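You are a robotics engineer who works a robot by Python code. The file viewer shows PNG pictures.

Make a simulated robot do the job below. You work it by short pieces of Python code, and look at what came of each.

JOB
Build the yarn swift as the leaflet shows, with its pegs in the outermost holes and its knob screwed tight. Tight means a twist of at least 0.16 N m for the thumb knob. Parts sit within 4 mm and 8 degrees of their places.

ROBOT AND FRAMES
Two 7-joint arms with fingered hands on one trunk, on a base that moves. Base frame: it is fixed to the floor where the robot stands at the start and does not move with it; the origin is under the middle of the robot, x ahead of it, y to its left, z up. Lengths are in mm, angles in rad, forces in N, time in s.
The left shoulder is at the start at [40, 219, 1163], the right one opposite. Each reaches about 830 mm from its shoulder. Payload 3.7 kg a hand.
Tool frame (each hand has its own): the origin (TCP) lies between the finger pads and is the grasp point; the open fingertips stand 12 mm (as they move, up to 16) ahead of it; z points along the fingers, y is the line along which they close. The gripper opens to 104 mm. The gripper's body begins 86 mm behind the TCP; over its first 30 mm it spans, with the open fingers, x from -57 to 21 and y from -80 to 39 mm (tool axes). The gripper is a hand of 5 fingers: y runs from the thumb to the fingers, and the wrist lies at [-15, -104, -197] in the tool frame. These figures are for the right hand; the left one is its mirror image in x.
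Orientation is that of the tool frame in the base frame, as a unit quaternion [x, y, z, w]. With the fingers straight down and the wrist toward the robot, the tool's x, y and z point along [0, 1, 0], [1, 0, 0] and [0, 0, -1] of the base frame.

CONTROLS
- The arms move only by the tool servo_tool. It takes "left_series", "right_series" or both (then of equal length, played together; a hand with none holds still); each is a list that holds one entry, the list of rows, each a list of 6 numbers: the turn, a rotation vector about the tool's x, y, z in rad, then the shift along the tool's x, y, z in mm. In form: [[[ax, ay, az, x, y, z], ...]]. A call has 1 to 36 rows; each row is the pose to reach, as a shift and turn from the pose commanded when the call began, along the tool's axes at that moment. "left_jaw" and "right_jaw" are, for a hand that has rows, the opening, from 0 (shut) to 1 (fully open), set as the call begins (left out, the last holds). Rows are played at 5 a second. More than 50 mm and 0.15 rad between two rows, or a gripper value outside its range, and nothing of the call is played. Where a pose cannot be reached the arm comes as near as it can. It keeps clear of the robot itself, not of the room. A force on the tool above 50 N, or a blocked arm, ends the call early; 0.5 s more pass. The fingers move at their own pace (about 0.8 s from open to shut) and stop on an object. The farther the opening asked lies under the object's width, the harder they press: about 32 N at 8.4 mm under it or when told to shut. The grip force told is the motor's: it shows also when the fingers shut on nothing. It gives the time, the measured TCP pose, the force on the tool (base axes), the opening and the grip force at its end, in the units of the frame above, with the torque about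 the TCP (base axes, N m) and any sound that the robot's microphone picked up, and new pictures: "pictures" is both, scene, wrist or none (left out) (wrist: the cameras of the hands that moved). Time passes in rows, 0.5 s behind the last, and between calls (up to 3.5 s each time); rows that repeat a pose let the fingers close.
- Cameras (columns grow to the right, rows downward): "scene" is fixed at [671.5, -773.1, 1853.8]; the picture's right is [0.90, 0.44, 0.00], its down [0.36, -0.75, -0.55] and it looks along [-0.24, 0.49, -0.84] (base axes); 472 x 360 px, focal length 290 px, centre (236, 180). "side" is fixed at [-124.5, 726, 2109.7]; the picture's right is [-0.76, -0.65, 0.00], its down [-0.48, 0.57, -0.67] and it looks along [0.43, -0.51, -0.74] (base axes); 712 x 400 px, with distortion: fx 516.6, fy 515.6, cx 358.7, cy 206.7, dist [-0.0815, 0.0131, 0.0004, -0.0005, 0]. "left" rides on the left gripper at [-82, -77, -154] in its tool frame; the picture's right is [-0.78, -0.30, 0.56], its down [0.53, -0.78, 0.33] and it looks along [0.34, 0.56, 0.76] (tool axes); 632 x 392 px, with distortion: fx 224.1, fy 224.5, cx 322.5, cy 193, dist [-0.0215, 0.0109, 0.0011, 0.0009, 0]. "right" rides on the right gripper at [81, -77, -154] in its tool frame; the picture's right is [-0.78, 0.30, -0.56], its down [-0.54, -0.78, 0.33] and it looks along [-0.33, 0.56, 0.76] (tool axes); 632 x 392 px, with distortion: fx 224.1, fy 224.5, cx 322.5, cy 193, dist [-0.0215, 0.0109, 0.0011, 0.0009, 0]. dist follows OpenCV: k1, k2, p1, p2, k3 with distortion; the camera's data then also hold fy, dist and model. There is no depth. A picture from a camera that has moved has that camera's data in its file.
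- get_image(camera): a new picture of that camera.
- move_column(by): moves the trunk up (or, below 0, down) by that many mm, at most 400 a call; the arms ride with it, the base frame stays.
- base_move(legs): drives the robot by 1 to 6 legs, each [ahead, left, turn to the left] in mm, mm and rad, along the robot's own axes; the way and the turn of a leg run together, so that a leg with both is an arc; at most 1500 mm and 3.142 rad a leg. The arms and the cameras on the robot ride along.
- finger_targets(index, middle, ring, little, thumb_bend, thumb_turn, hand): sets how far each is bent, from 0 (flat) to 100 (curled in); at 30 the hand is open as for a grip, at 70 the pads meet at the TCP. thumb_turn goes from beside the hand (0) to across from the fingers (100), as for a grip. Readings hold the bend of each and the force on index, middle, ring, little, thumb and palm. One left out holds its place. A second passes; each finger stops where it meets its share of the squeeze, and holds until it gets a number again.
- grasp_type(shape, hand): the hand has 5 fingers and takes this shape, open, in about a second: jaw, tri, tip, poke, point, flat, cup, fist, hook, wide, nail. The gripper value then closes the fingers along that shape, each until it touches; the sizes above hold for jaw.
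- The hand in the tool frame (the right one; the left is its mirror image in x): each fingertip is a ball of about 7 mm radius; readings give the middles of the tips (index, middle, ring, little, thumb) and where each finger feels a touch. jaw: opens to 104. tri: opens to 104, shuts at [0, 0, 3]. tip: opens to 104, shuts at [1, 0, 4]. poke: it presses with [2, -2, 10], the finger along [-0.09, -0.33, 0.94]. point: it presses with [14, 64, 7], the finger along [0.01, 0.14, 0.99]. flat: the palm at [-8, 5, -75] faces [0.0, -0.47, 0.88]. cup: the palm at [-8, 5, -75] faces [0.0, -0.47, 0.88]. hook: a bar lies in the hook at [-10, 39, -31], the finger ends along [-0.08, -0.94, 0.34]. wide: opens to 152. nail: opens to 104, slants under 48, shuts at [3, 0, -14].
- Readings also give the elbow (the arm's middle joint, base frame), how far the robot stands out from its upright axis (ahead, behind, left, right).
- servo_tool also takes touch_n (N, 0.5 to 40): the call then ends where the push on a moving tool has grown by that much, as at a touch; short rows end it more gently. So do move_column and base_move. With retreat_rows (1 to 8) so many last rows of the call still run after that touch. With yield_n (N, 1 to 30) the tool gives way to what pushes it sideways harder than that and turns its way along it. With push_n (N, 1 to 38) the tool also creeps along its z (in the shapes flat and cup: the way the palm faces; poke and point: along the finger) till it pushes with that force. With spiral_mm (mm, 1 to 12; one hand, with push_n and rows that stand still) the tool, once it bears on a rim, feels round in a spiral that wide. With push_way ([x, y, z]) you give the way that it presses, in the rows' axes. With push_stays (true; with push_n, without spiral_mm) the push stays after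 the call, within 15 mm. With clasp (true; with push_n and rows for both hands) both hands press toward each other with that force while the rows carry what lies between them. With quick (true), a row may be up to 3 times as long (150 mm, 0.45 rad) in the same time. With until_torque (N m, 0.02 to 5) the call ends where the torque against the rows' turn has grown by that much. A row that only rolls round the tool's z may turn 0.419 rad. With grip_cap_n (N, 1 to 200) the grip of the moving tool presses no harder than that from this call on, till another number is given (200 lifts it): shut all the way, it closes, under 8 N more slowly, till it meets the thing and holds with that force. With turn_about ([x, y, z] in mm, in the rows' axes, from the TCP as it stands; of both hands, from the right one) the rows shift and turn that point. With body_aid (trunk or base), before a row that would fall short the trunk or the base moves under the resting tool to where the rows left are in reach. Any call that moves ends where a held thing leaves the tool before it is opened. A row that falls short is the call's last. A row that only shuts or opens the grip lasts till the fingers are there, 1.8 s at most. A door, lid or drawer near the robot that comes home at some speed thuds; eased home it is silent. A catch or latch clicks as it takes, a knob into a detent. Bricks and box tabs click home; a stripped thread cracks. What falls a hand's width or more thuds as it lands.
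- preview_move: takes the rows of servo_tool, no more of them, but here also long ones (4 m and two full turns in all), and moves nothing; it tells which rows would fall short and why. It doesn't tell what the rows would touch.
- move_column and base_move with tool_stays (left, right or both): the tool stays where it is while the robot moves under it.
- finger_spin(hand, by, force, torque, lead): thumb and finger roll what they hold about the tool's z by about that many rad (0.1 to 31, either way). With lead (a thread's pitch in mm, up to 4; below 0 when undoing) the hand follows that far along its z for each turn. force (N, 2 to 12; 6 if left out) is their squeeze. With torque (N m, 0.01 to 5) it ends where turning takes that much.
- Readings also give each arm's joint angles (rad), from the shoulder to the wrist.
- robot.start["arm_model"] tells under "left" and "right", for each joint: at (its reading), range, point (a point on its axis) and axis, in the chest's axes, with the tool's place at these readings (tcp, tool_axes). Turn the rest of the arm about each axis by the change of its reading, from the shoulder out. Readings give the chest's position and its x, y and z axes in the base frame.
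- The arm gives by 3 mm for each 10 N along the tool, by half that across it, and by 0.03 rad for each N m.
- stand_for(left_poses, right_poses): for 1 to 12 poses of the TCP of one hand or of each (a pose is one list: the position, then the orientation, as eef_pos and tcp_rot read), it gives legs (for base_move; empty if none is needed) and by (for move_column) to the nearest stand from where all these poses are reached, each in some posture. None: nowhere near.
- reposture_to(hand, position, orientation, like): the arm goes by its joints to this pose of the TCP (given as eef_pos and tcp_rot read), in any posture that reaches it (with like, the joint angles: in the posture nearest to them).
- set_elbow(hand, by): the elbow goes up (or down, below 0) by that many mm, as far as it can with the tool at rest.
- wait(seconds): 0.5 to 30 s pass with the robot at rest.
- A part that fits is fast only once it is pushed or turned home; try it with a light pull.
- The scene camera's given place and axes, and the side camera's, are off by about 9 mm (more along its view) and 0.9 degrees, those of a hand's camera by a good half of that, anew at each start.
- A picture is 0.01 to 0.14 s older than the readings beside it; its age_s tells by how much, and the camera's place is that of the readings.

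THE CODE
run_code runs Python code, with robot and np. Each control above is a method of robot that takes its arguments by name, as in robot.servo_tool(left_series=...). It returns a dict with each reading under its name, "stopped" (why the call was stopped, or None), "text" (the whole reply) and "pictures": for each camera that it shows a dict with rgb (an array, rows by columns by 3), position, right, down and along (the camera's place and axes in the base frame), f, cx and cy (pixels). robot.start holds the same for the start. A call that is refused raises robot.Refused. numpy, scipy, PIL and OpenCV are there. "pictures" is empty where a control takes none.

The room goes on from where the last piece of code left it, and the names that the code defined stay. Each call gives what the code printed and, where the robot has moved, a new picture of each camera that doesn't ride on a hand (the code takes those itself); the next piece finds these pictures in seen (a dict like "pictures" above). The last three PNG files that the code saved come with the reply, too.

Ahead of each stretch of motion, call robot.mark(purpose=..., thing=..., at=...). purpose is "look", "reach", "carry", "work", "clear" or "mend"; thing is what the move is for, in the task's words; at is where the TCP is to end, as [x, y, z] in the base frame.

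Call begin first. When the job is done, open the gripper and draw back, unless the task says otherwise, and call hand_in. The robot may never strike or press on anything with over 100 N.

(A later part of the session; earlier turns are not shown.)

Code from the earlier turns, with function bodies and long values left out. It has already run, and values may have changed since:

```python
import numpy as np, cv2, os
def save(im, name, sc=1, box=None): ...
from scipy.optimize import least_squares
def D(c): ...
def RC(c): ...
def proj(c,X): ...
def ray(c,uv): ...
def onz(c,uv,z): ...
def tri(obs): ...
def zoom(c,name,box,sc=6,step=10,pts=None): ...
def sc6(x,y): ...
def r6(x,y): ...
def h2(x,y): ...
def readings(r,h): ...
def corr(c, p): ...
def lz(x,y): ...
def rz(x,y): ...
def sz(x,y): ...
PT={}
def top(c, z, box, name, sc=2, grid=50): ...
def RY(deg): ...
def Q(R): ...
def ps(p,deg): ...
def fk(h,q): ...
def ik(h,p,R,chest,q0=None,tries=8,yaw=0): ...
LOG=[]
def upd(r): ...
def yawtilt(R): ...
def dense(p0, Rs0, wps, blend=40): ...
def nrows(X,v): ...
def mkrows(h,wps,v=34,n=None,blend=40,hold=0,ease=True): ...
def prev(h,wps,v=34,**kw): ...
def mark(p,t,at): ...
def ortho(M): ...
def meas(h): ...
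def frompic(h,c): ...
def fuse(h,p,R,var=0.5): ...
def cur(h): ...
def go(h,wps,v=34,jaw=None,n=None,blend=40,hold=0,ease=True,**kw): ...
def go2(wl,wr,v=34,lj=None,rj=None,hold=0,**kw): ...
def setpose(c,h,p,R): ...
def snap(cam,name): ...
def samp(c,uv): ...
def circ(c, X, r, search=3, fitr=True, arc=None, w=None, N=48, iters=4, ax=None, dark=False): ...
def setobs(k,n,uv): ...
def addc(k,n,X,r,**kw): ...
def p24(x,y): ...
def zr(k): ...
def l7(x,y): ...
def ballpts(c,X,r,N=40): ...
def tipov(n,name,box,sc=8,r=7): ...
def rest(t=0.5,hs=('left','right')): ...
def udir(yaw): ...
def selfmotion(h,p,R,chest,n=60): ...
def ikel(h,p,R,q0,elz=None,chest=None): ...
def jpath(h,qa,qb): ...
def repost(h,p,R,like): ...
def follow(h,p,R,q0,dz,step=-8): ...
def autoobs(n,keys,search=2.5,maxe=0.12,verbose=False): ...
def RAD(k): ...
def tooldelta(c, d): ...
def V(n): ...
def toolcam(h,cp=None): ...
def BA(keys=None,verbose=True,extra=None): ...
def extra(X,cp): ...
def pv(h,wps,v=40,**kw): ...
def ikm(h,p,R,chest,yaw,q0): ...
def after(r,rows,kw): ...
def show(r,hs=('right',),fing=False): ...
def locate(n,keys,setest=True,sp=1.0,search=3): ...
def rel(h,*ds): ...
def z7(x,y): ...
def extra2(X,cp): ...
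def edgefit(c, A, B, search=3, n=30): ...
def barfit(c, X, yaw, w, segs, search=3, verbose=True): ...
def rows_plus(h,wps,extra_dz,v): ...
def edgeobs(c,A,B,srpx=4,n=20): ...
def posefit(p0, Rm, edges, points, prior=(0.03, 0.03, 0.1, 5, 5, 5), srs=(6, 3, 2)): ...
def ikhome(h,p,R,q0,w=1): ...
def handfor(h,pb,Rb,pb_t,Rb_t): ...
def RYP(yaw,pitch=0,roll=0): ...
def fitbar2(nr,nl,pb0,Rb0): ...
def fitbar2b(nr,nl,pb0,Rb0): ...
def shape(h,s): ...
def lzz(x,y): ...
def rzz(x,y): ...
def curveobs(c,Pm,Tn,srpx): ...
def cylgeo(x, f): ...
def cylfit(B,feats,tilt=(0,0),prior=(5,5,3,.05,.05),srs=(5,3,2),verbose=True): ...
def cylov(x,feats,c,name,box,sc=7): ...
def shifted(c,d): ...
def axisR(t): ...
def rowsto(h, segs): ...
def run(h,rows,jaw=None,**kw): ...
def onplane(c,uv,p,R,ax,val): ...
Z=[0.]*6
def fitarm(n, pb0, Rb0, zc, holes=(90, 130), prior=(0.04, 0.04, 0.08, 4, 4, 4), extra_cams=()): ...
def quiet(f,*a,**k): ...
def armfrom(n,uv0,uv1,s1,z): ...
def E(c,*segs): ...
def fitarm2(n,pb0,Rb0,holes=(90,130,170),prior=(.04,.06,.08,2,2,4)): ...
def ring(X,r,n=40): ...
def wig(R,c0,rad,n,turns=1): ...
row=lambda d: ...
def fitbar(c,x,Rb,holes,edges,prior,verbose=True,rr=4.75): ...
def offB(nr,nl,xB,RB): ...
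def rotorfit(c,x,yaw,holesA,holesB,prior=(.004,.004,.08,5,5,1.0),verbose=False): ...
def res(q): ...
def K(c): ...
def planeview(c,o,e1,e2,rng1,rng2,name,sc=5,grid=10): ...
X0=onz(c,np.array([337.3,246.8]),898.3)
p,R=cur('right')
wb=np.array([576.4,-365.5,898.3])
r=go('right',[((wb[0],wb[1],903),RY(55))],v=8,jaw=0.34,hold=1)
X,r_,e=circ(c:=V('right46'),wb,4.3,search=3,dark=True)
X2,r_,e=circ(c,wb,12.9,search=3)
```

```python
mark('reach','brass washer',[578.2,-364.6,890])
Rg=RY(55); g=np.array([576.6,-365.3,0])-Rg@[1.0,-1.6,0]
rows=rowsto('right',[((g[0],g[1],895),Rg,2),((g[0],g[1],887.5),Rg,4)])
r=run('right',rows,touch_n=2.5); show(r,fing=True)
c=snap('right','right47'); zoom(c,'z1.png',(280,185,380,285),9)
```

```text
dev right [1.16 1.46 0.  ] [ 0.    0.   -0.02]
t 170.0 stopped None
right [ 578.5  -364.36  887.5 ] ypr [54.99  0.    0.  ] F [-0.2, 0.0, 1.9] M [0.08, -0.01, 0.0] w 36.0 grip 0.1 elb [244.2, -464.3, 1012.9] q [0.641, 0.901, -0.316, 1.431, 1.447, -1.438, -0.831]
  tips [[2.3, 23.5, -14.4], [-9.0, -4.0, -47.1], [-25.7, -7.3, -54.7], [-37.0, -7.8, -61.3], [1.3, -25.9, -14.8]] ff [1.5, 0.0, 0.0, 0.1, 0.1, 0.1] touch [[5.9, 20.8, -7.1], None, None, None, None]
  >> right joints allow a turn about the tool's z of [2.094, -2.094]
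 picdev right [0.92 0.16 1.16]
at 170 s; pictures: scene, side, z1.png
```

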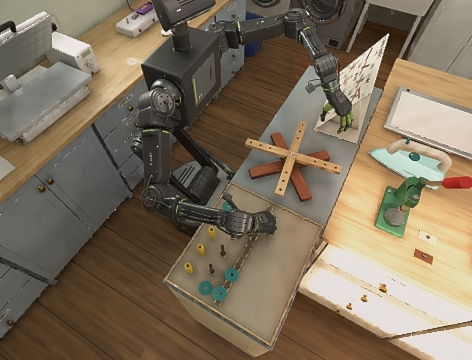

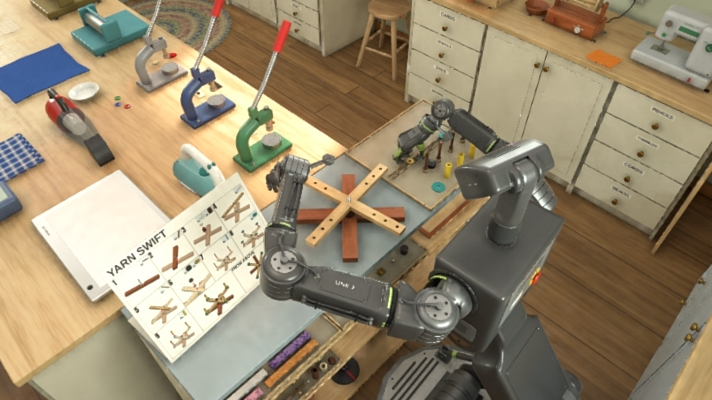

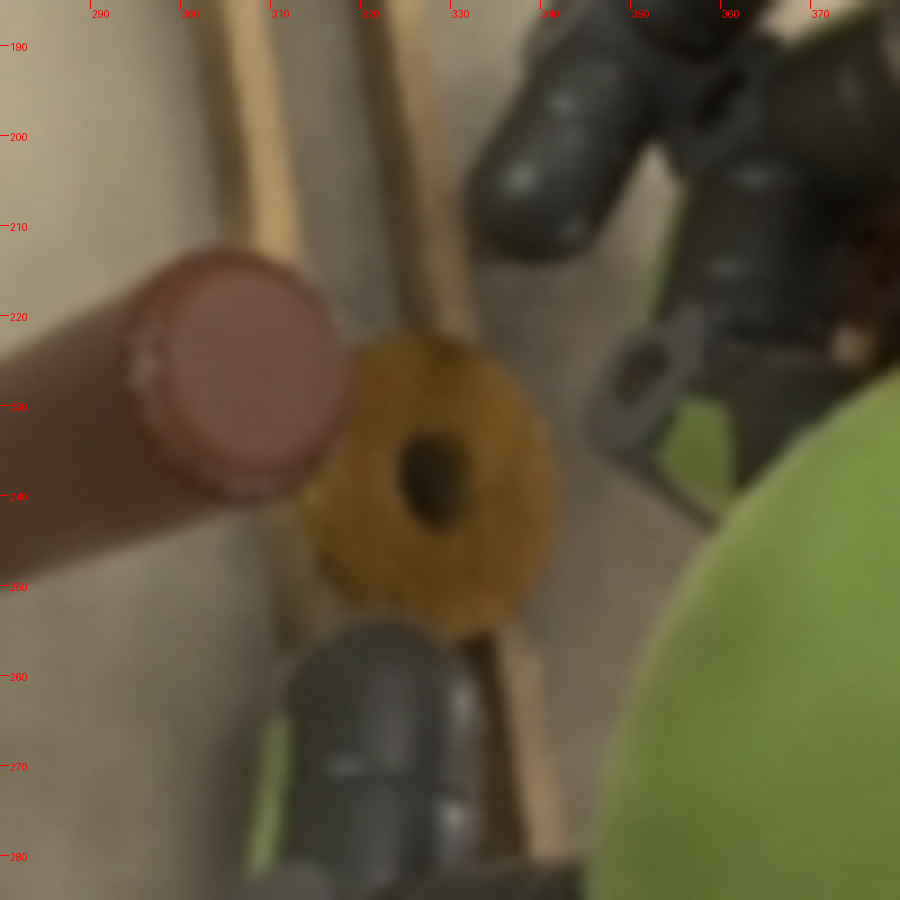

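```python
r=run('right',[Z]*4,jaw=0.0,grip_cap_n=5,push_n=2.5); show(r,fing=True)
c=snap('right','right48'); zoom(c,'z1.png',(280,185,380,285),9)
```

```text
dev right [ 0.09 -0.46  2.16] [-0.1   0.04 -0.01]
t 172.5 stopped None
right [ 578.7  -364.8   889.79] ypr [54.98  0.08 -0.03] F [-1.1, 0.2, 1.3] M [-0.05, 0.05, 0.01] w 18.4 grip 5.2 elb [244.8, -463.9, 1012.6] q [0.644, 0.902, -0.318, 1.429, 1.447, -1.443, -0.831]
  tips [[3.6, 13.3, -13.2], [-8.5, -4.6, -56.0], [-24.7, -7.7, -62.7], [-35.3, -6.8, -69.5], [3.2, -21.5, -14.3]] ff [6.0, 0.1, 0.0, 0.0, 7.2, 0.0] touch [[-0.2, 9.2, -7.6], None, None, None, [-0.7, -15.7, -7.1]]
  >> right_mean force [-0.65, -0.64, 3.16]
  >> right joints allow a turn about the tool's z of [2.094, -2.094]
 picdev right [-0.79 -0.23  0.08]
at 173 s; pictures: scene, side, z1.png
```

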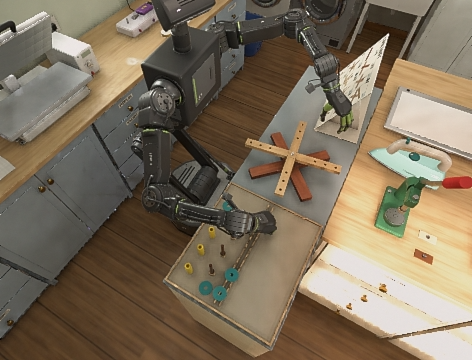

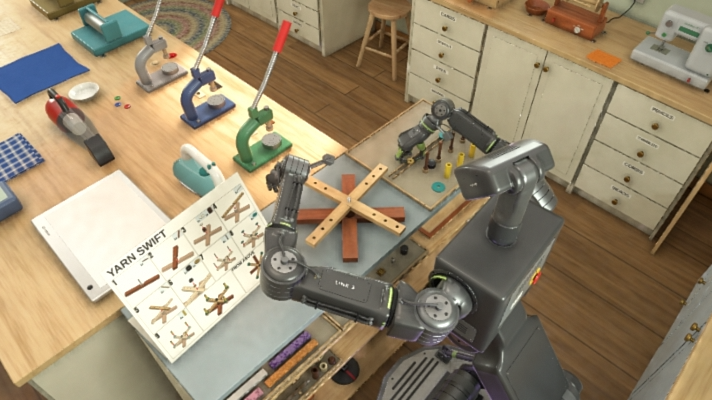

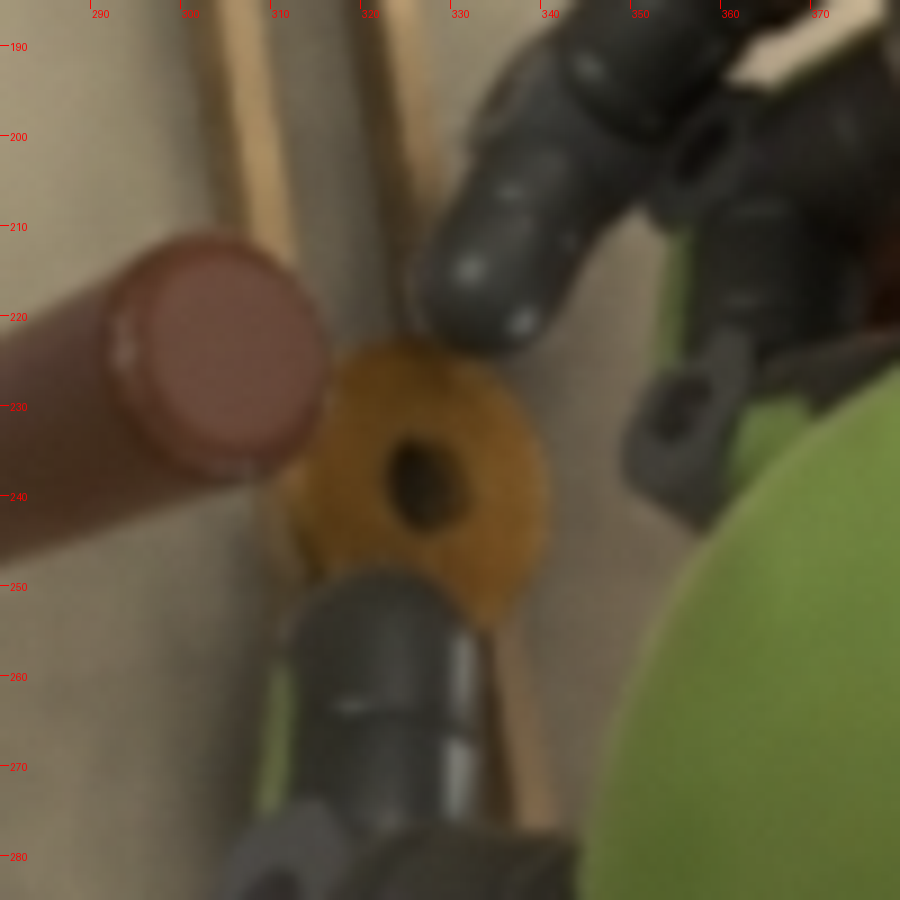

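```python
mark('carry','brass washer',[577,-50,952])
p,R=cur('right')
r=run('right',rowsto('right',[(p+[0,0,4],R,1),(p+[0,0,12],R,1),(p+[0,0,20],R,1)])); show(r,fing=True)
c=snap('right','right49'); zoom(c,'z1.png',(280,185,380,285),9)
p,R=cur('right'); c=V('right49')
X,r_,e=circ(c,p+R@[0,-3,-9],4.2,search=3,dark=True); print(R.T@(X-p),r_,e)
```

```text
dev right [-0.31 -0.09 -1.93] [0.09 0.04 0.  ]
t 173.6 stopped None
right [ 578.2  -364.94  909.16] ypr [54.98  0.07  0.05] F [-0.3, 0.8, 0.3] M [0.0, -0.02, -0.01] w 18.2 grip 5.4 elb [249.7, -463.1, 1016.4] q [0.674, 0.913, -0.312, 1.445, 1.457, -1.477, -0.805]
  tips [[3.6, 13.3, -13.2], [-6.9, -3.0, -56.8], [-24.8, -5.0, -63.9], [-36.8, -6.3, -69.0], [3.2, -21.5, -14.3]] ff [5.4, 0.0, 0.0, 0.0, 5.3, 0.0] touch [[-0.1, 8.8, -6.8], None, None, None, [-0.7, -16.2, -7.1]]
  >> right joints allow a turn about the tool's z of [3.665, -2.094]
 picdev right [-0.04 -0.92 -1.4 ]
[-1.57 -0.25 -9.  ] 1.4236720432690728 0.15742003766107482
at 174 s; pictures: scene, side, z1.png
```

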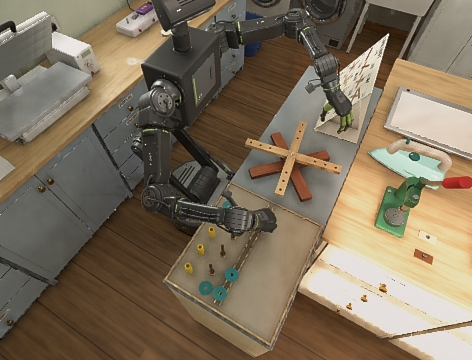

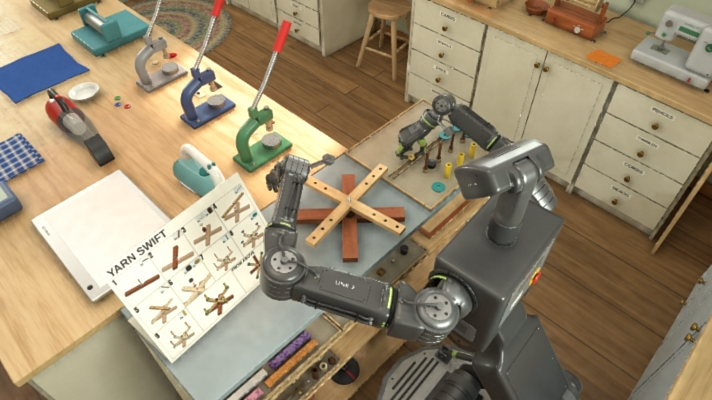

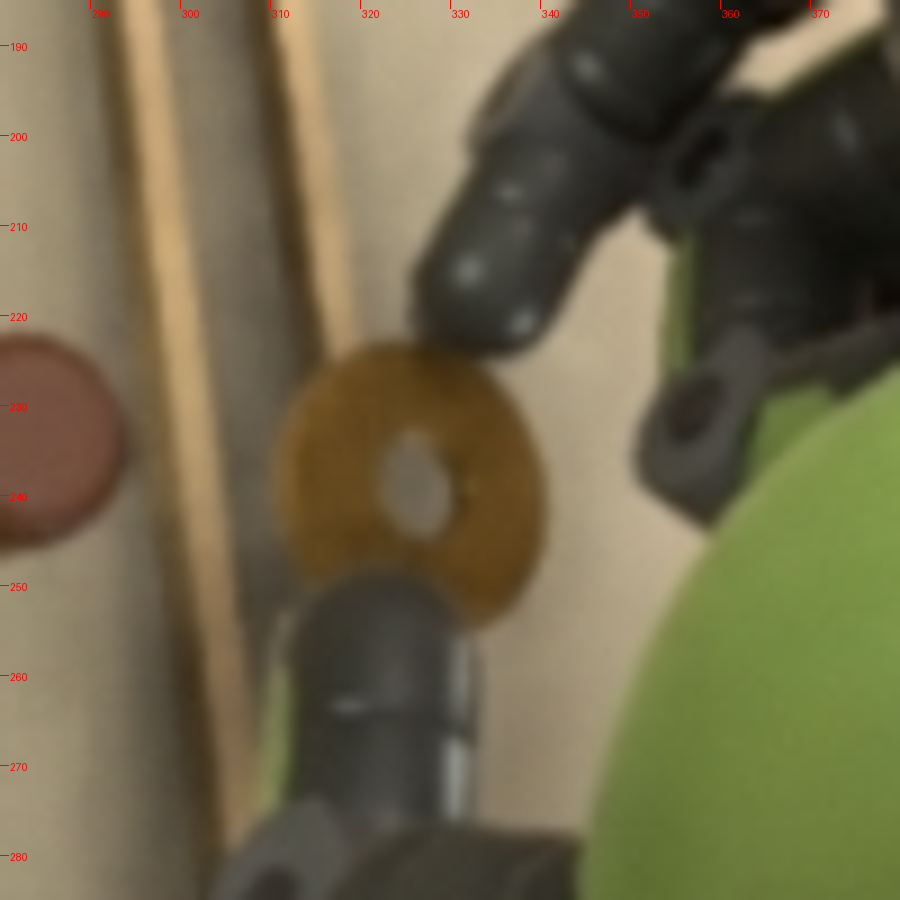

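```python
Rw=RY(55); S0=np.array([575.0,-52.3,972.])
h0=S0+[0,0,9]-Rw@[0.5,-3.4,-8]
wps=[((578,-360,970),Rw,40),((h0[0],h0[1]-30,985),Rw,25),(h0,Rw)]
print(h0,rows_plus('right',wps,25,34))
r=go('right',wps,v=34); show(r,fing=True)
c=snap('right','right50'); zoom(c,'z1.png',(280,185,380,285),9)
c=snap('left','left33'); zoom(c,'z2.png',(520,140,620,230),9)
```

```text
[577.36 -49.8  973.  ] ('every row is in reach', 14)
 dev right [-1.06  1.9   0.3 ] [-0.11  0.03 -0.02]
t 177.5 stopped None
right [576.81 -48.82 973.16] ypr [54.99  0.06 -0.02] F [-0.1, -0.9, -0.7] M [0.0, 0.0, -0.03] w 18.7 grip 5.0 elb [365.7, -325.8, 1011.7] q [0.988, 0.389, -0.7, 1.744, 1.047, -1.548, -0.021]
  tips [[3.6, 13.3, -13.2], [-6.9, -3.0, -56.8], [-24.8, -5.0, -63.9], [-36.8, -6.3, -69.0], [1.7, -22.1, -15.1]] ff [5.8, 0.0, 0.0, 0.0, 5.6, 0.0] touch [[-1.3, 8.2, -7.5], None, None, None, [-1.4, -16.4, -6.5]]
  >> right joints allow a turn about the tool's z of [3.142, -2.618]
 picdev right [ 0.48  0.86 -0.35]
 picdev left [-0.31  0.36  0.45]
at 178 s; pictures: scene, side, z1.png, z2.png
```

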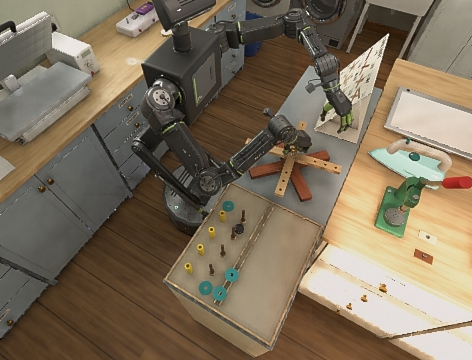

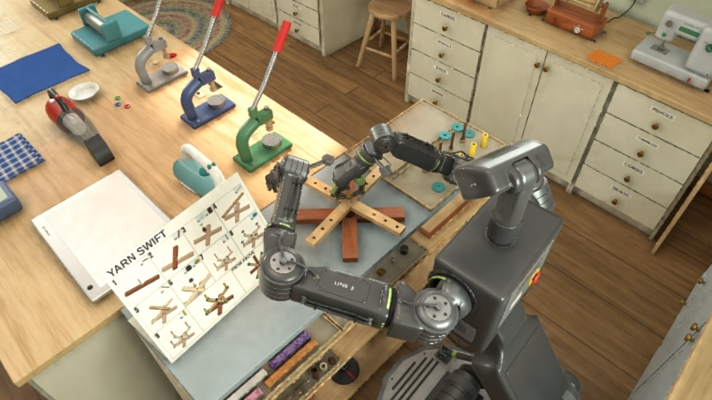

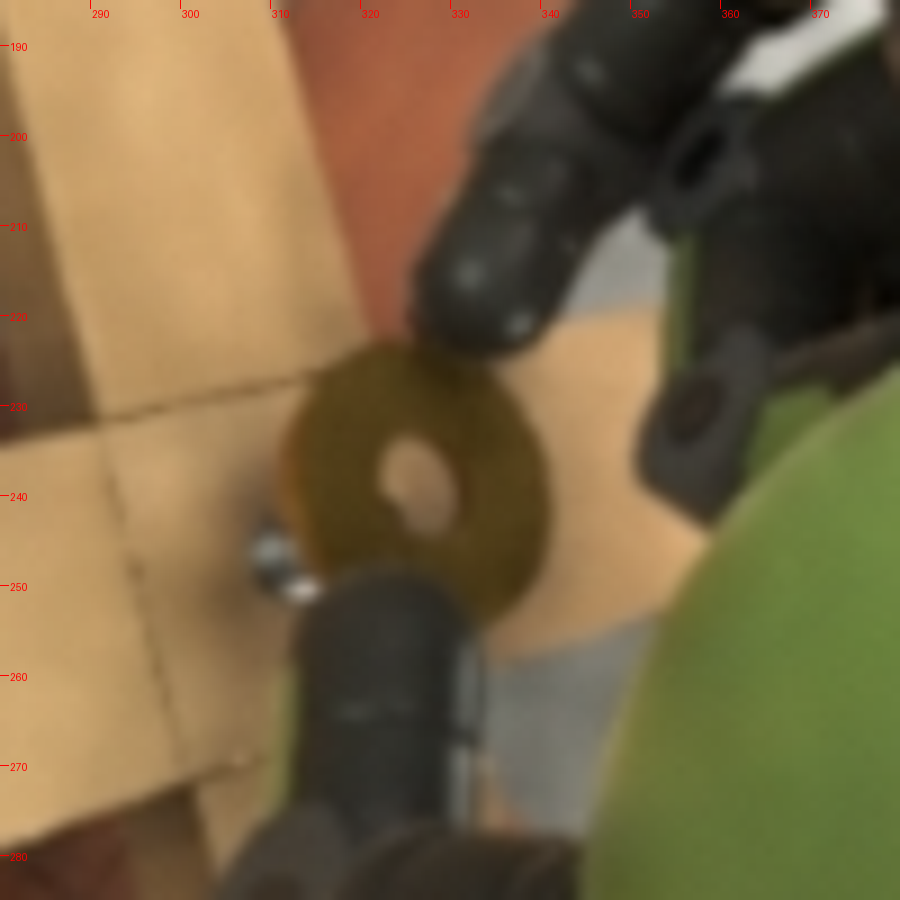

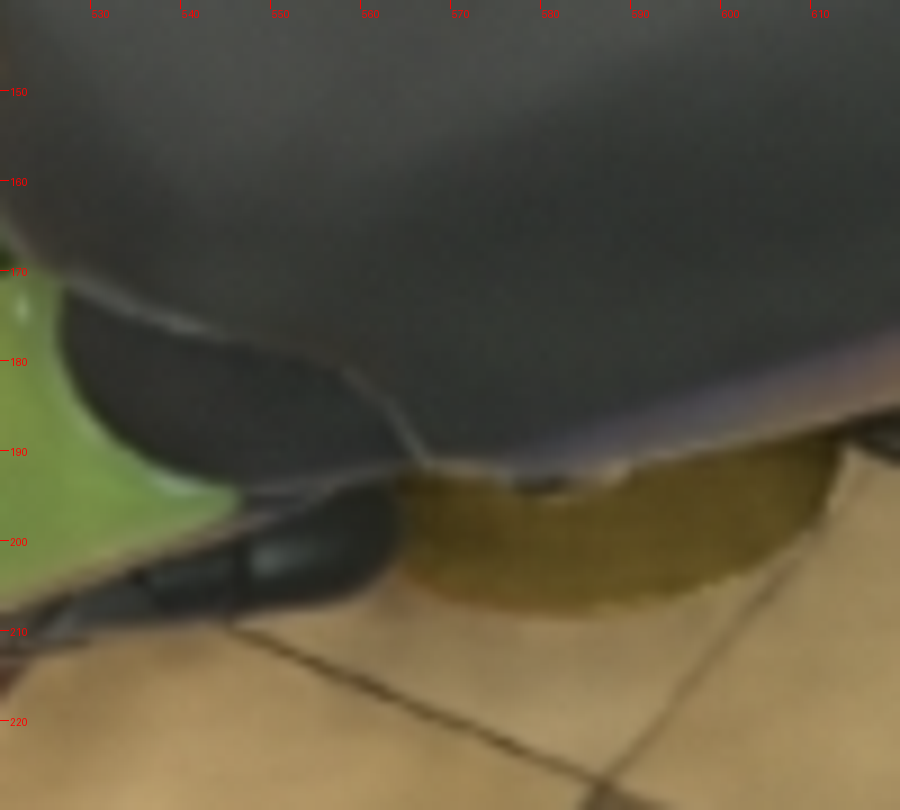

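```python
def ringfit(x0,items,prior=(3,3,2,.3,.3)):
    # items: (cam, depth below the top face, radius, [uv...]); x = top-face centre, tilt of axis
    x0=np.array(x0,float)
    def f(q):
        n=np.array([q[3],q[4],1.]); n/=np.linalg.norm(n); o=[]
        for c,dep,rad,uvs in items:
            C=q[:3]-dep*n
            for uv in uvs:
                a,d=ray(c,np.array(uv,float)); P=a+d*((C-a)@n)/(d@n); o.append((np.linalg.norm(P-C)-rad)/0.25)
        return np.r_[o,(q-x0)/prior]
    s=least_squares(f,x0,loss='soft_l1'); return s.x,np.round(s.fun[:-5]*.25,2)
cr=V('right50'); cl=V('left33')
p,R=cur('right')
itR=[(cr,0,12.95,[(322,223.3),(337,229),(340.5,237),(341,243),(338.5,250),(334.5,254)]),(cr,2.3,12.95,[(311.3,234),(311.7,242),(314.5,248)]),
     (cr,0,4.2,[(322,238),(323.5,242),(327,244.5)]),(cr,2.3,4.2,[(325,233.3),(329,235.5),(330.7,240)])]
itL=[(cl,2.3,12.95,[(566,203),(575,207.3),(585,208.5),(597,206)]),(cl,0,12.95,[(607,201),(613,193),(613.5,189)]),(cl,0,4.2,[(577,194),(583,195),(589,193.5)])]
w0=p+R@[0,-3.6,-8.5]
q,e=ringfit(np.r_[w0,0,0],itR,prior=(3,3,.7,.3,.3)); print(q,e,R.T@(q[:3]-p))
q2,e=ringfit(np.r_[w0,0,0],itR+itL,prior=(3,3,.7,.3,.3)); print(q2,e,R.T@(q2[:3]-p))
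xr,Rr,n=rotorfit(cr,(575,-52.3,956.5),5.3,(90,130,170,-90),(90,130,170),verbose=True); print(xr,yawtilt(Rr),n)
xl,Rl_,n=rotorfit(cl,(575,-52.3,956.5),5.3,(90,130,170),(-170,-130),verbose=True); print(xl,yawtilt(Rl_),n)
```

```text
[575.07 -50.65 981.25  -0.06   0.01] [-0.44 -0.14 -0.14  0.07 -0.05 -0.09  0.13 -0.16 -0.49  0.51  0.24  0.3   0.42  0.25  0.41] [ 0.34 -2.85 -8.21]
[574.57 -50.61 981.84  -0.06   0.02] [-0.57 -0.12 -0.13  0.07 -0.05 -0.07 -0.02 -0.25 -0.52  0.42  0.24  0.36  0.36  0.28  0.46 -0.99 -0.1   0.15 -0.17 -0.1  -0.02  0.04  0.35  0.41  0.4 ] [ 0.77 -3.1  -8.8 ]
  p (90, 0, 0) [-0.02 -0.31]
  p (130, 0, 0) [0.04 0.02]
  p (170, 0, 0) [0.17 0.28]
  p (-90, 0, 0) [ 0.02 -0.19]
  p (0, -90, 0) [-0.08 -0.01]
  p (0, -130, 0) [-0.02  0.57]
[574.99 -53.03 957.86] [ 5.26 -0.1  -0.31] 6
  p (90, 0, 0) [0.62 0.02]
  p (130, 0, 0) [ 0.05 -0.02]
  p (170, 0, 0) [-0.32 -0.03]
  p (0, 170, 0) [-0.25  0.05]
  p (0, 130, 0) [0.07 0.  ]
[574.66 -53.21 958.35] [ 5.26 -0.22 -0.19] 5
at 178 s; pictures: none, as the robot has not moved
```

```python
p,R=cur('right')
p1=p+[0.05,-2.45,-2]
rows=rowsto('right',[(p1,R,2),(p1+[0,0,-6],R,3),(p1+[0,0,-20.5],R,5)])
r=run('right',rows,touch_n=2.5); show(r,fing=True)
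c=snap('right','right51'); zoom(c,'z1.png',(280,185,380,285),9)
c=snap('left','left34'); zoom(c,'z2.png',(520,140,620,230),9)
```

```text
dev right [0.08 1.07 0.02] [-0.03 -0.01 -0.02]
t 179.8 stopped stopped in row 9 (right hand): the force on the tool changed by as much as was asked; the commanded pose now lies on the row's line, as far along as the tool got
right [577.05 -50.54 956.69] ypr [54.99  0.1  -0.02] F [0.6, 0.5, -0.8] M [-0.01, 0.03, 0.02] w 18.7 grip 5.0 elb [364.2, -330.6, 1000.4] q [0.956, 0.4, -0.707, 1.744, 1.035, -1.52, -0.038]
  tips [[3.6, 13.3, -13.2], [-6.9, -3.0, -56.8], [-24.8, -5.0, -63.9], [-36.8, -6.3, -69.0], [1.5, -22.0, -14.6]] ff [5.1, 0.0, 0.0, 0.0, 3.8, 0.0] touch [[-0.7, 8.4, -6.7], None, None, None, [-2.3, -15.5, -7.5]]
  >> right joints allow a turn about the tool's z of [3.142, -2.618]
 picdev right [ 1.05 -0.25  1.73]
 picdev left [-0.28  0.51  0.42]
at 180 s; pictures: scene, side, z1.png, z2.png
```

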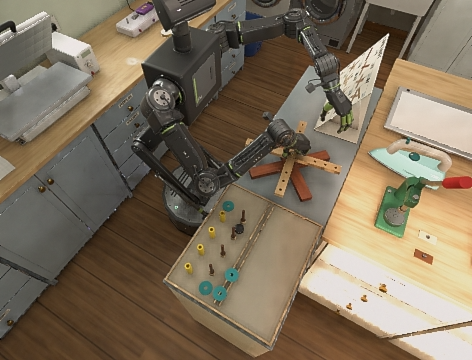

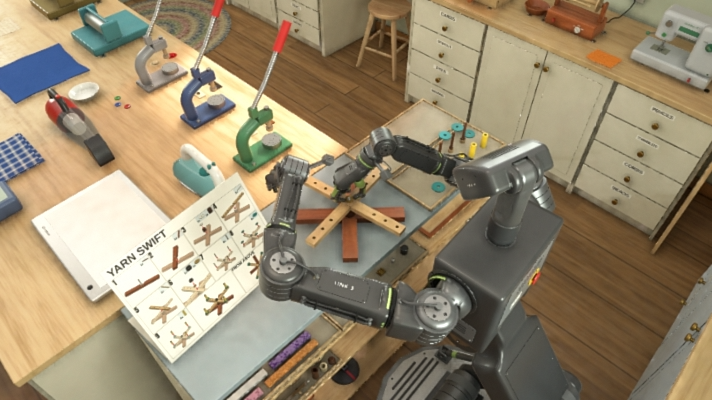

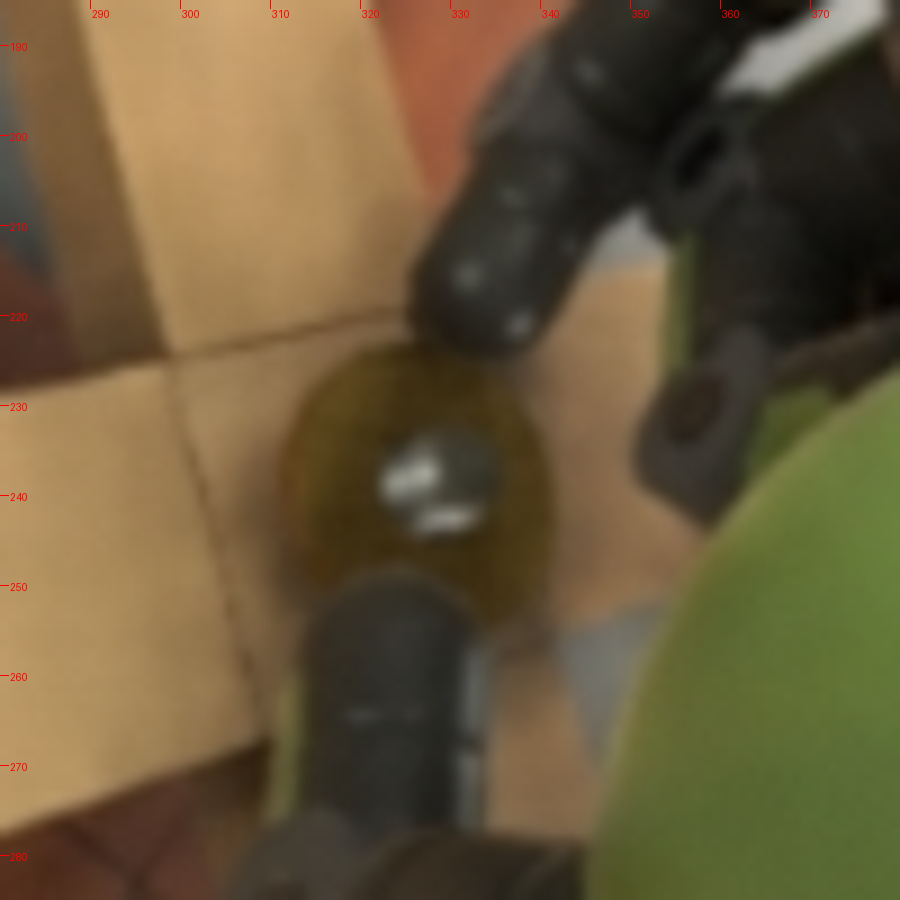

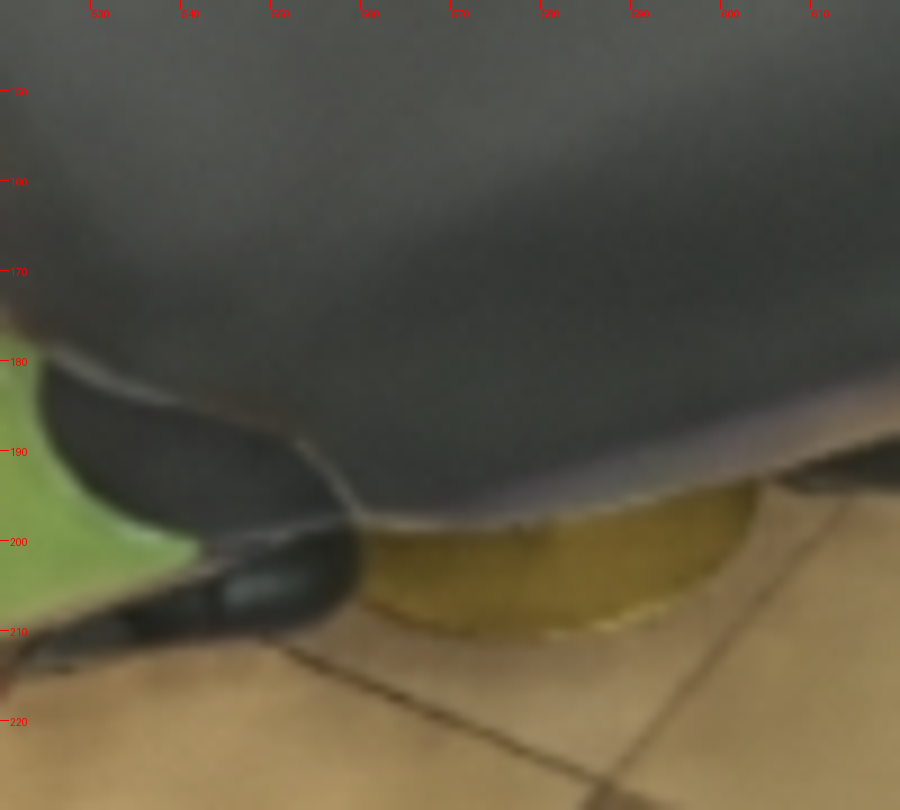

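```python
p,R=cur('right')
mark('clear','brass washer',list(p+[0,0,30]))
r=run('right',[Z]*2,jaw=0.36); show(r,fing=True)
c=snap('right','right52'); zoom(c,'z1.png',(280,185,380,285),9)
kn=np.array([513.9,-400.0,905.])
mark('reach','thumb knob',[kn[0],kn[1],902])
wps=[(p+[0,0,40],R,20),((530,-330,1003),RY(36),50),((kn[0],kn[1],997),RY(33))]
print(rows_plus('right',wps,95,38))
```

```text
dev right [-1.56  1.01  1.42] [-0.02 -0.02 -0.01]
t 181.3 stopped None
right [576.99 -50.37 957.52] ypr [54.98  0.1  -0.01] F [-0.1, -0.3, -0.5] M [-0.04, 0.02, 0.02] w 37.3 grip 0.0 elb [364.2, -330.6, 1000.4] q [0.956, 0.4, -0.707, 1.747, 1.035, -1.52, -0.037]
  tips [[0.5, 26.2, -13.1], [-8.0, -4.1, -48.8], [-24.9, -6.1, -55.8], [-36.8, -7.7, -63.8], [0.4, -27.4, -15.0]] ff [0.0, 0.0, 0.1, 0.0, 0.0, 0.0] touch None
  >> right_mean force [0.37, 0.19, 0.03]
  >> right joints allow a turn about the tool's z of [3.142, -2.618]
 picdev right [-0.37 -1.39  1.58]
('every row is in reach', 14)
at 181 s; pictures: scene, side, z1.png
```

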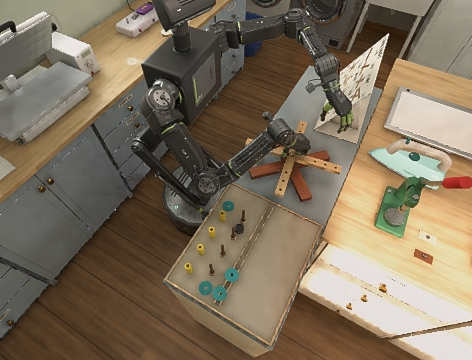

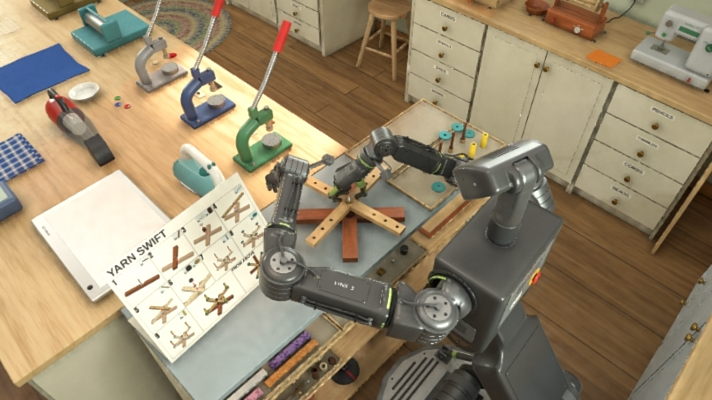

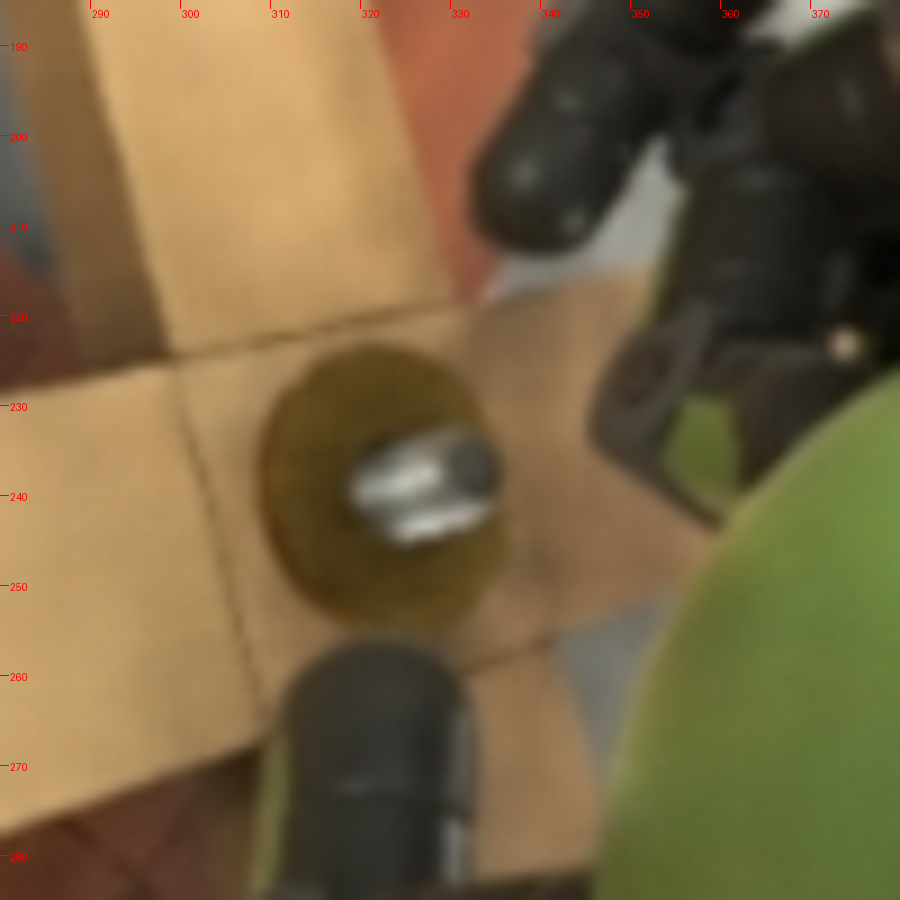

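```python
r=go('right',wps,v=38); show(r)
shape('right','tri')
c=snap('right','right53'); save(c,'r.png',2)
c=snap('left','left35'); zoom(c,'z2.png',(520,140,620,240),9)
c=V('right53')
X,r_,e=circ(c,kn,16.3,search=3,arc=[(-60,120)]); print(X,r_,e)
for k in ('peg1top','peg2top'): print(k,circ(c,PT[k],4.6,search=3))
print(cur('right')[0])
```

```text
dev right [0.3 0.9 0.7] [ 0.1  -0.05  0.13]
t 185.2 stopped None
right [ 514.05 -399.55  997.35] ypr [33.07 -0.06  0.03] F [-0.2, -0.5, 0.4] M [0.0, 0.04, -0.01] w 37.1 grip 0.0 elb [177.8, -510.1, 1054.5] q [0.419, 1.168, 0.021, 1.81, 1.478, -1.471, -0.291]
  >> right joints allow a turn about the tool's z of [1.571, -2.618]
 picdev right [ 0.81 -1.5   0.45]
 picdev left [ 0.99 -0.19 -0.42]
[ 513.48 -400.24  905.  ] 16.61347038801881 0.1718572228811331
peg1top (array([ 511.38, -365.97,  973.87]), np.float64(5.137222996399411), 0.1760499302071219)
peg2top (array([ 507.92, -435.49,  973.86]), np.float64(4.546727390142498), 0.4066318610547408)
[ 514.3  -399.81  997.55]
at 186 s; pictures: scene, side, r.png, z2.png
```

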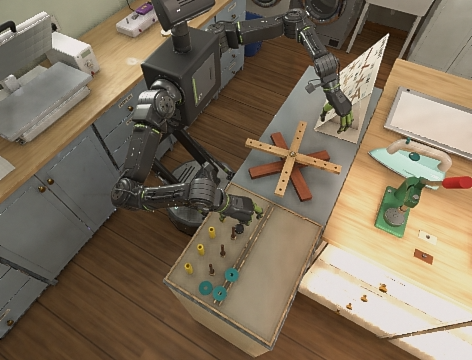

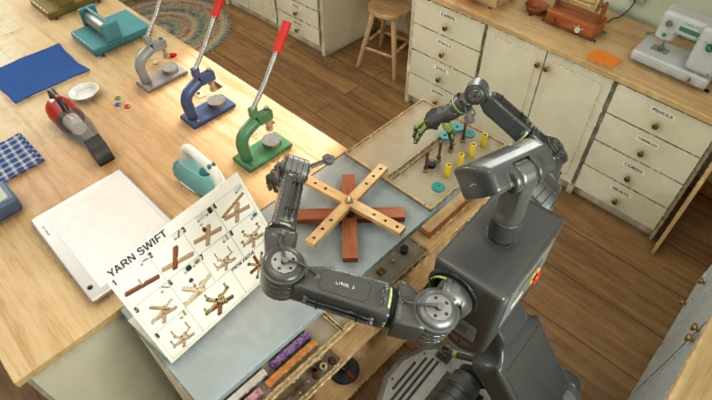

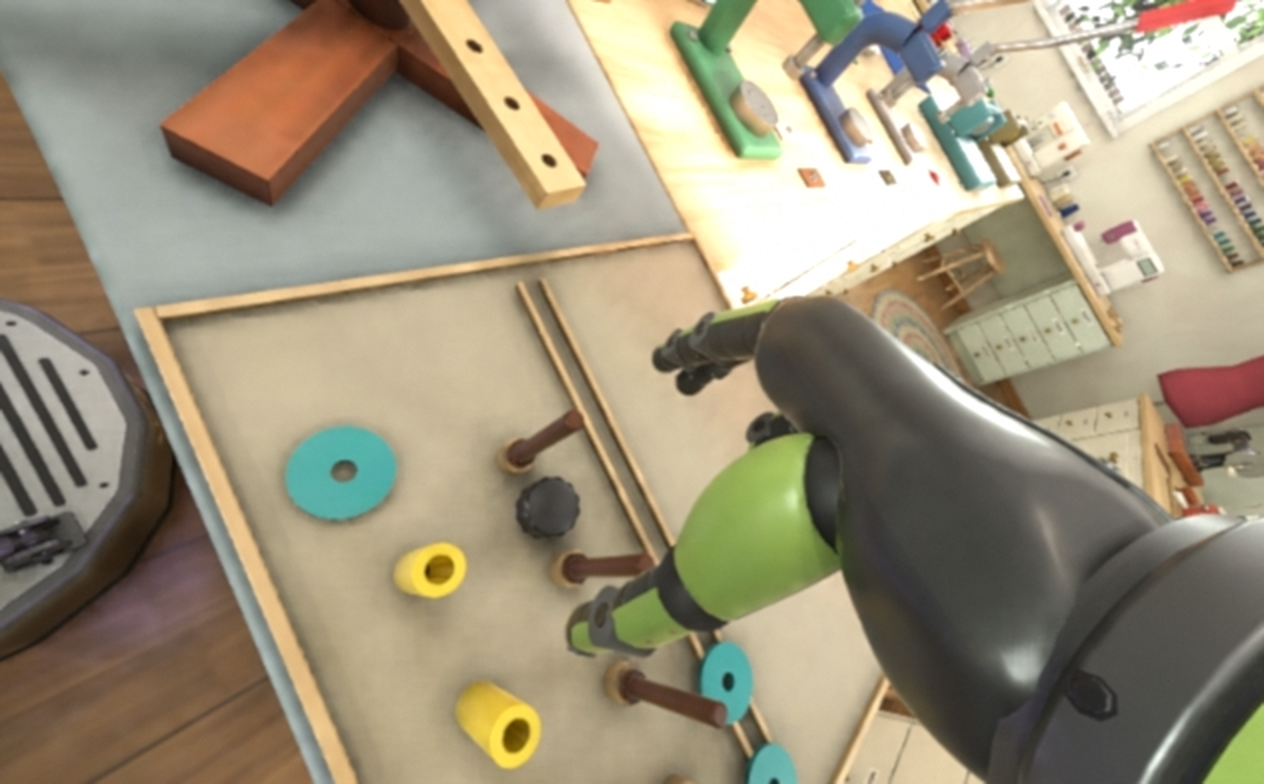

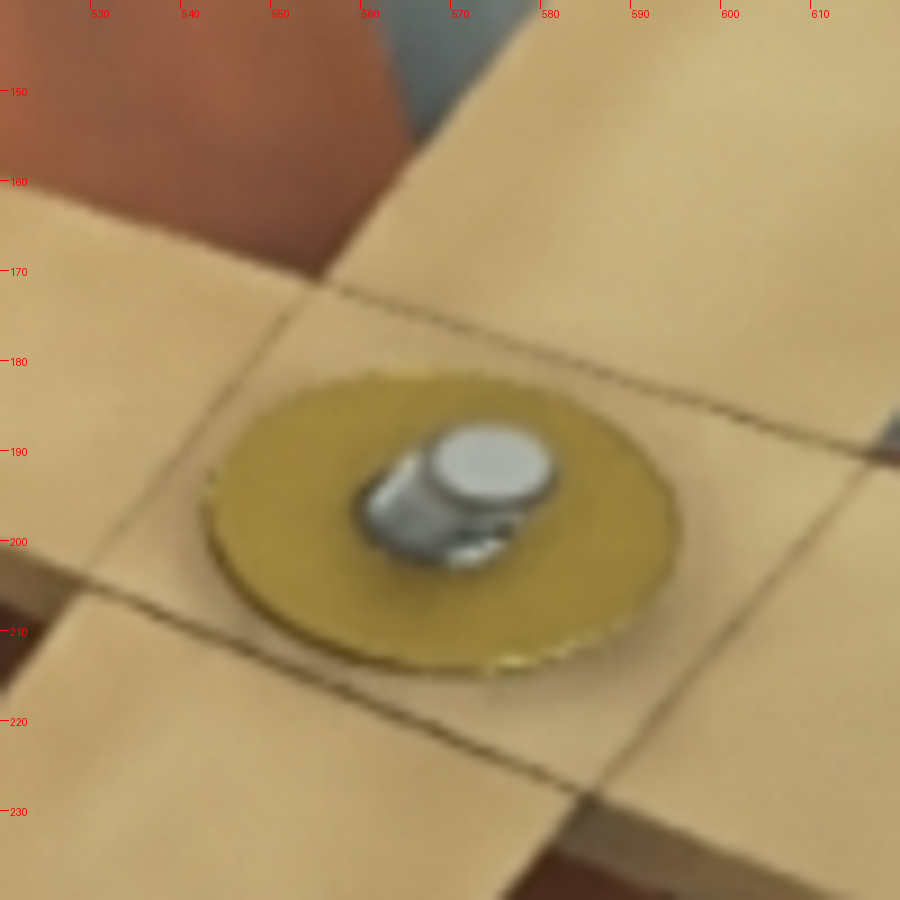

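```python
kn=np.array([513.6,-400.2,905.]); Rk=RY(33)
g=np.array([kn[0],kn[1],902.0])
r=go('right',[(g+[0,0,60],Rk,10),(g,Rk)],v=14,jaw=0.43,touch_n=3); show(r,fing=True)
c=snap('right','right54'); zoom(c,'z1.png',(270,180,380,290),8)
if not r['stopped']:
    r=run('right',[Z]*3,jaw=0.0,grip_cap_n=10); show(r,fing=True)
    c=snap('right','right55'); zoom(c,'z2.png',(270,180,380,290),8)
```

```text
dev right [-0.5 -0.6 -0.3] [0.16 0.05 0.18]
t 190.7 stopped None
right [ 513.44 -400.39  901.91] ypr [33.08 -0.02  0.07] F [-0.4, 0.3, 0.5] M [0.01, 0.01, 0.01] w 44.5 grip 0.0 elb [152.0, -498.9, 1017.4] q [0.157, 1.08, 0.068, 1.792, 1.377, -1.29, -0.401]
  tips [[8.8, 30.2, 4.0], [-9.4, 29.0, 4.4], [-24.8, -7.0, -56.2], [-35.8, -7.9, -62.0], [0.8, -30.9, 2.3]] ff [0.0, 0.0, 0.1, 0.0, 0.1, 0.1] touch None
  >> right joints allow a turn about the tool's z of [2.967, -2.793]
 picdev right [-0.44 -1.52 -0.63]
 dev right [-0.14  0.45 -0.26] [0.08 0.   0.12]
t 192.5 stopped None
right [ 513.31 -400.66  901.7 ] ypr [33.09 -0.02  0.11] F [0.3, 1.0, 0.4] M [0.0, 0.02, -0.02] w 26.5 grip 9.6 elb [152.0, -498.9, 1017.4] q [0.157, 1.079, 0.068, 1.792, 1.377, -1.288, -0.401]
  tips [[9.5, 21.0, 4.2], [-9.7, 20.1, 3.5], [-25.1, -5.8, -63.0], [-35.9, -6.8, -68.0], [-0.4, -21.6, 3.2]] ff [5.6, 5.2, 0.1, 0.1, 10.3, 0.0] touch [[6.5, 15.4, 4.1], [-7.2, 15.3, 3.9], None, None, [1.6, -15.5, 2.1]]
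  >> right_mean force [-0.06, 0.02, 0.39]
  >> right joints allow a turn about the tool's z of [2.967, -2.793]
 picdev right [-0.27 -0.69 -0.65]
at 193 s; pictures: scene, side, z1.png, z2.png
```

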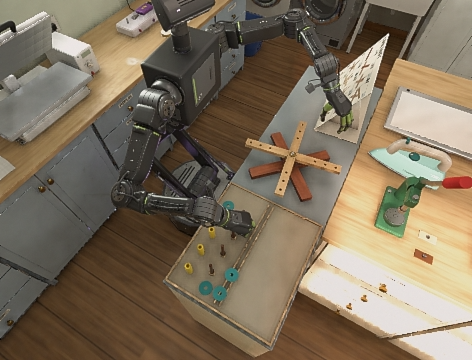

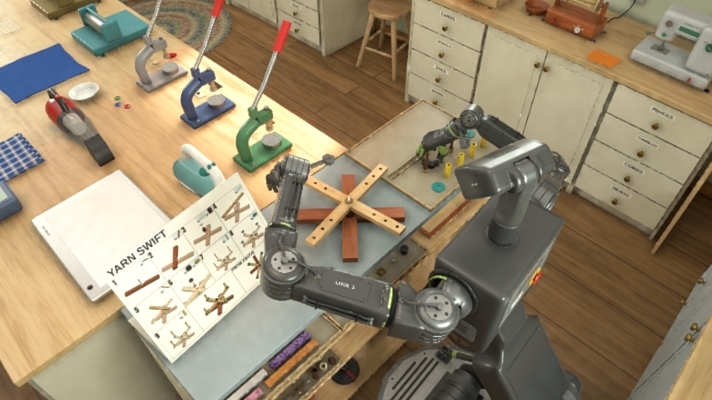

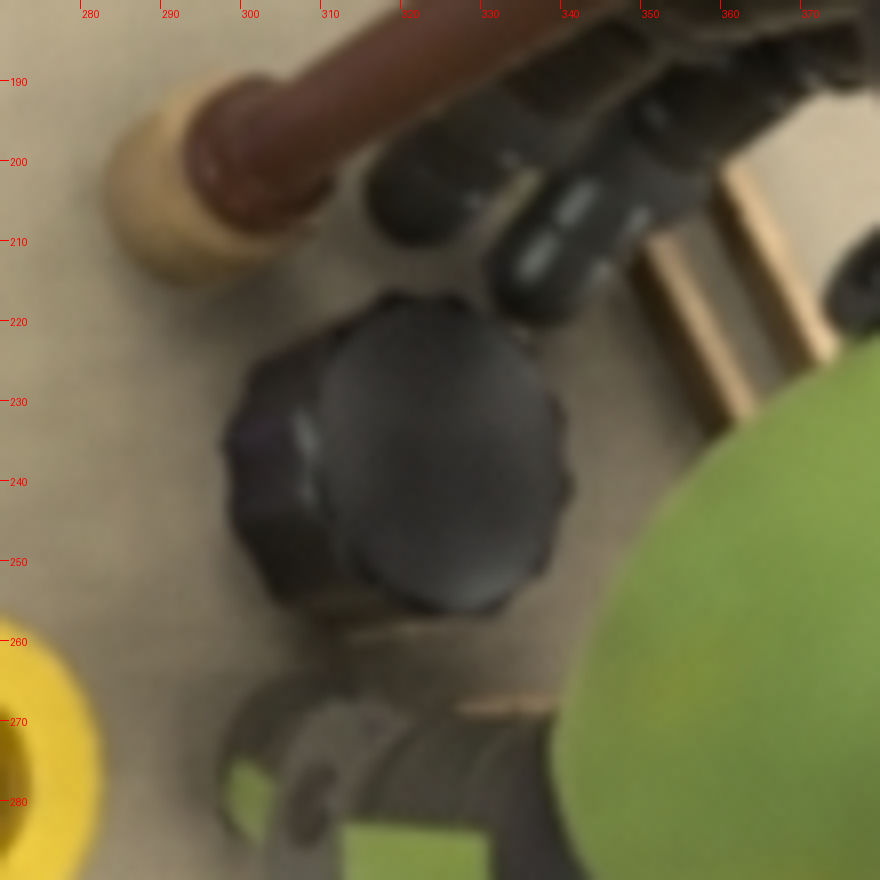

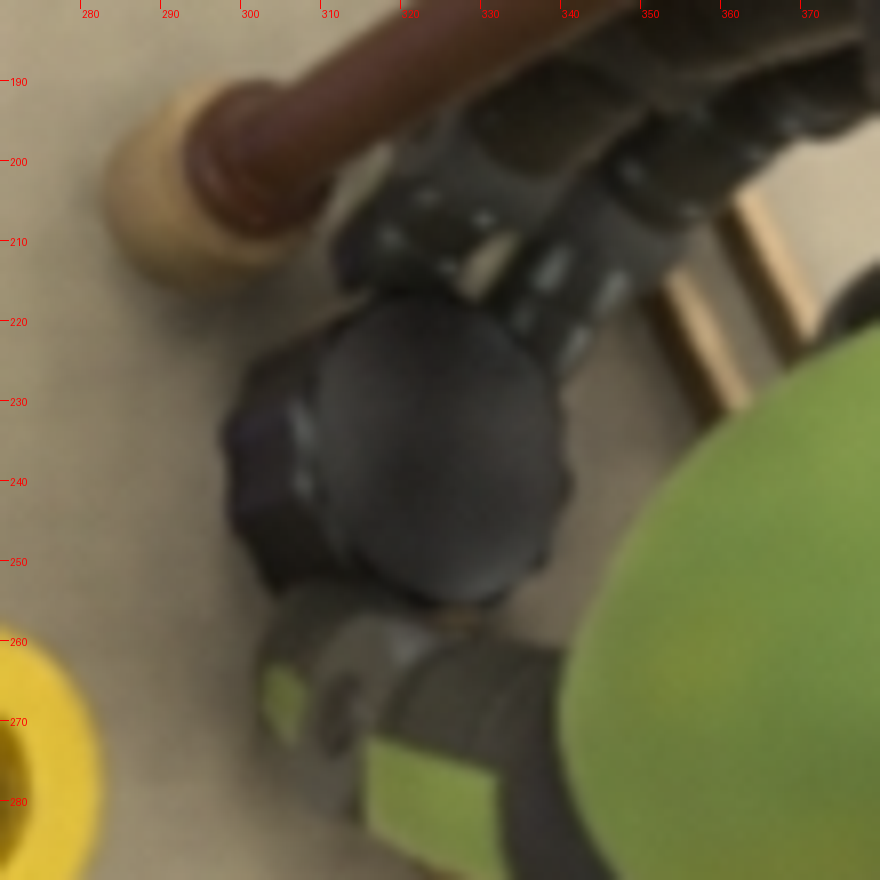

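```python
p,R=cur('right')
S0=np.array([575.0,-52.9,973.])
for yw in (150,135,120):
    Rs=RY(yw); h0=np.r_[S0[:2],993.5]-Rs@[0,0.3,0]
    wps=[(p+[0,0,100],R,14),((540,-250,1010),RY(33+(yw-33)*.5),60),(h0+[0,0,12],Rs,10),(h0,Rs)]
    print(yw,rows_plus('right',wps,15,36))
```

```text
150 ('every row is in reach', 24)
135 ('every row is in reach', 22)
120 ('every row is in reach', 21)
at 193 s; pictures: scene, side
```

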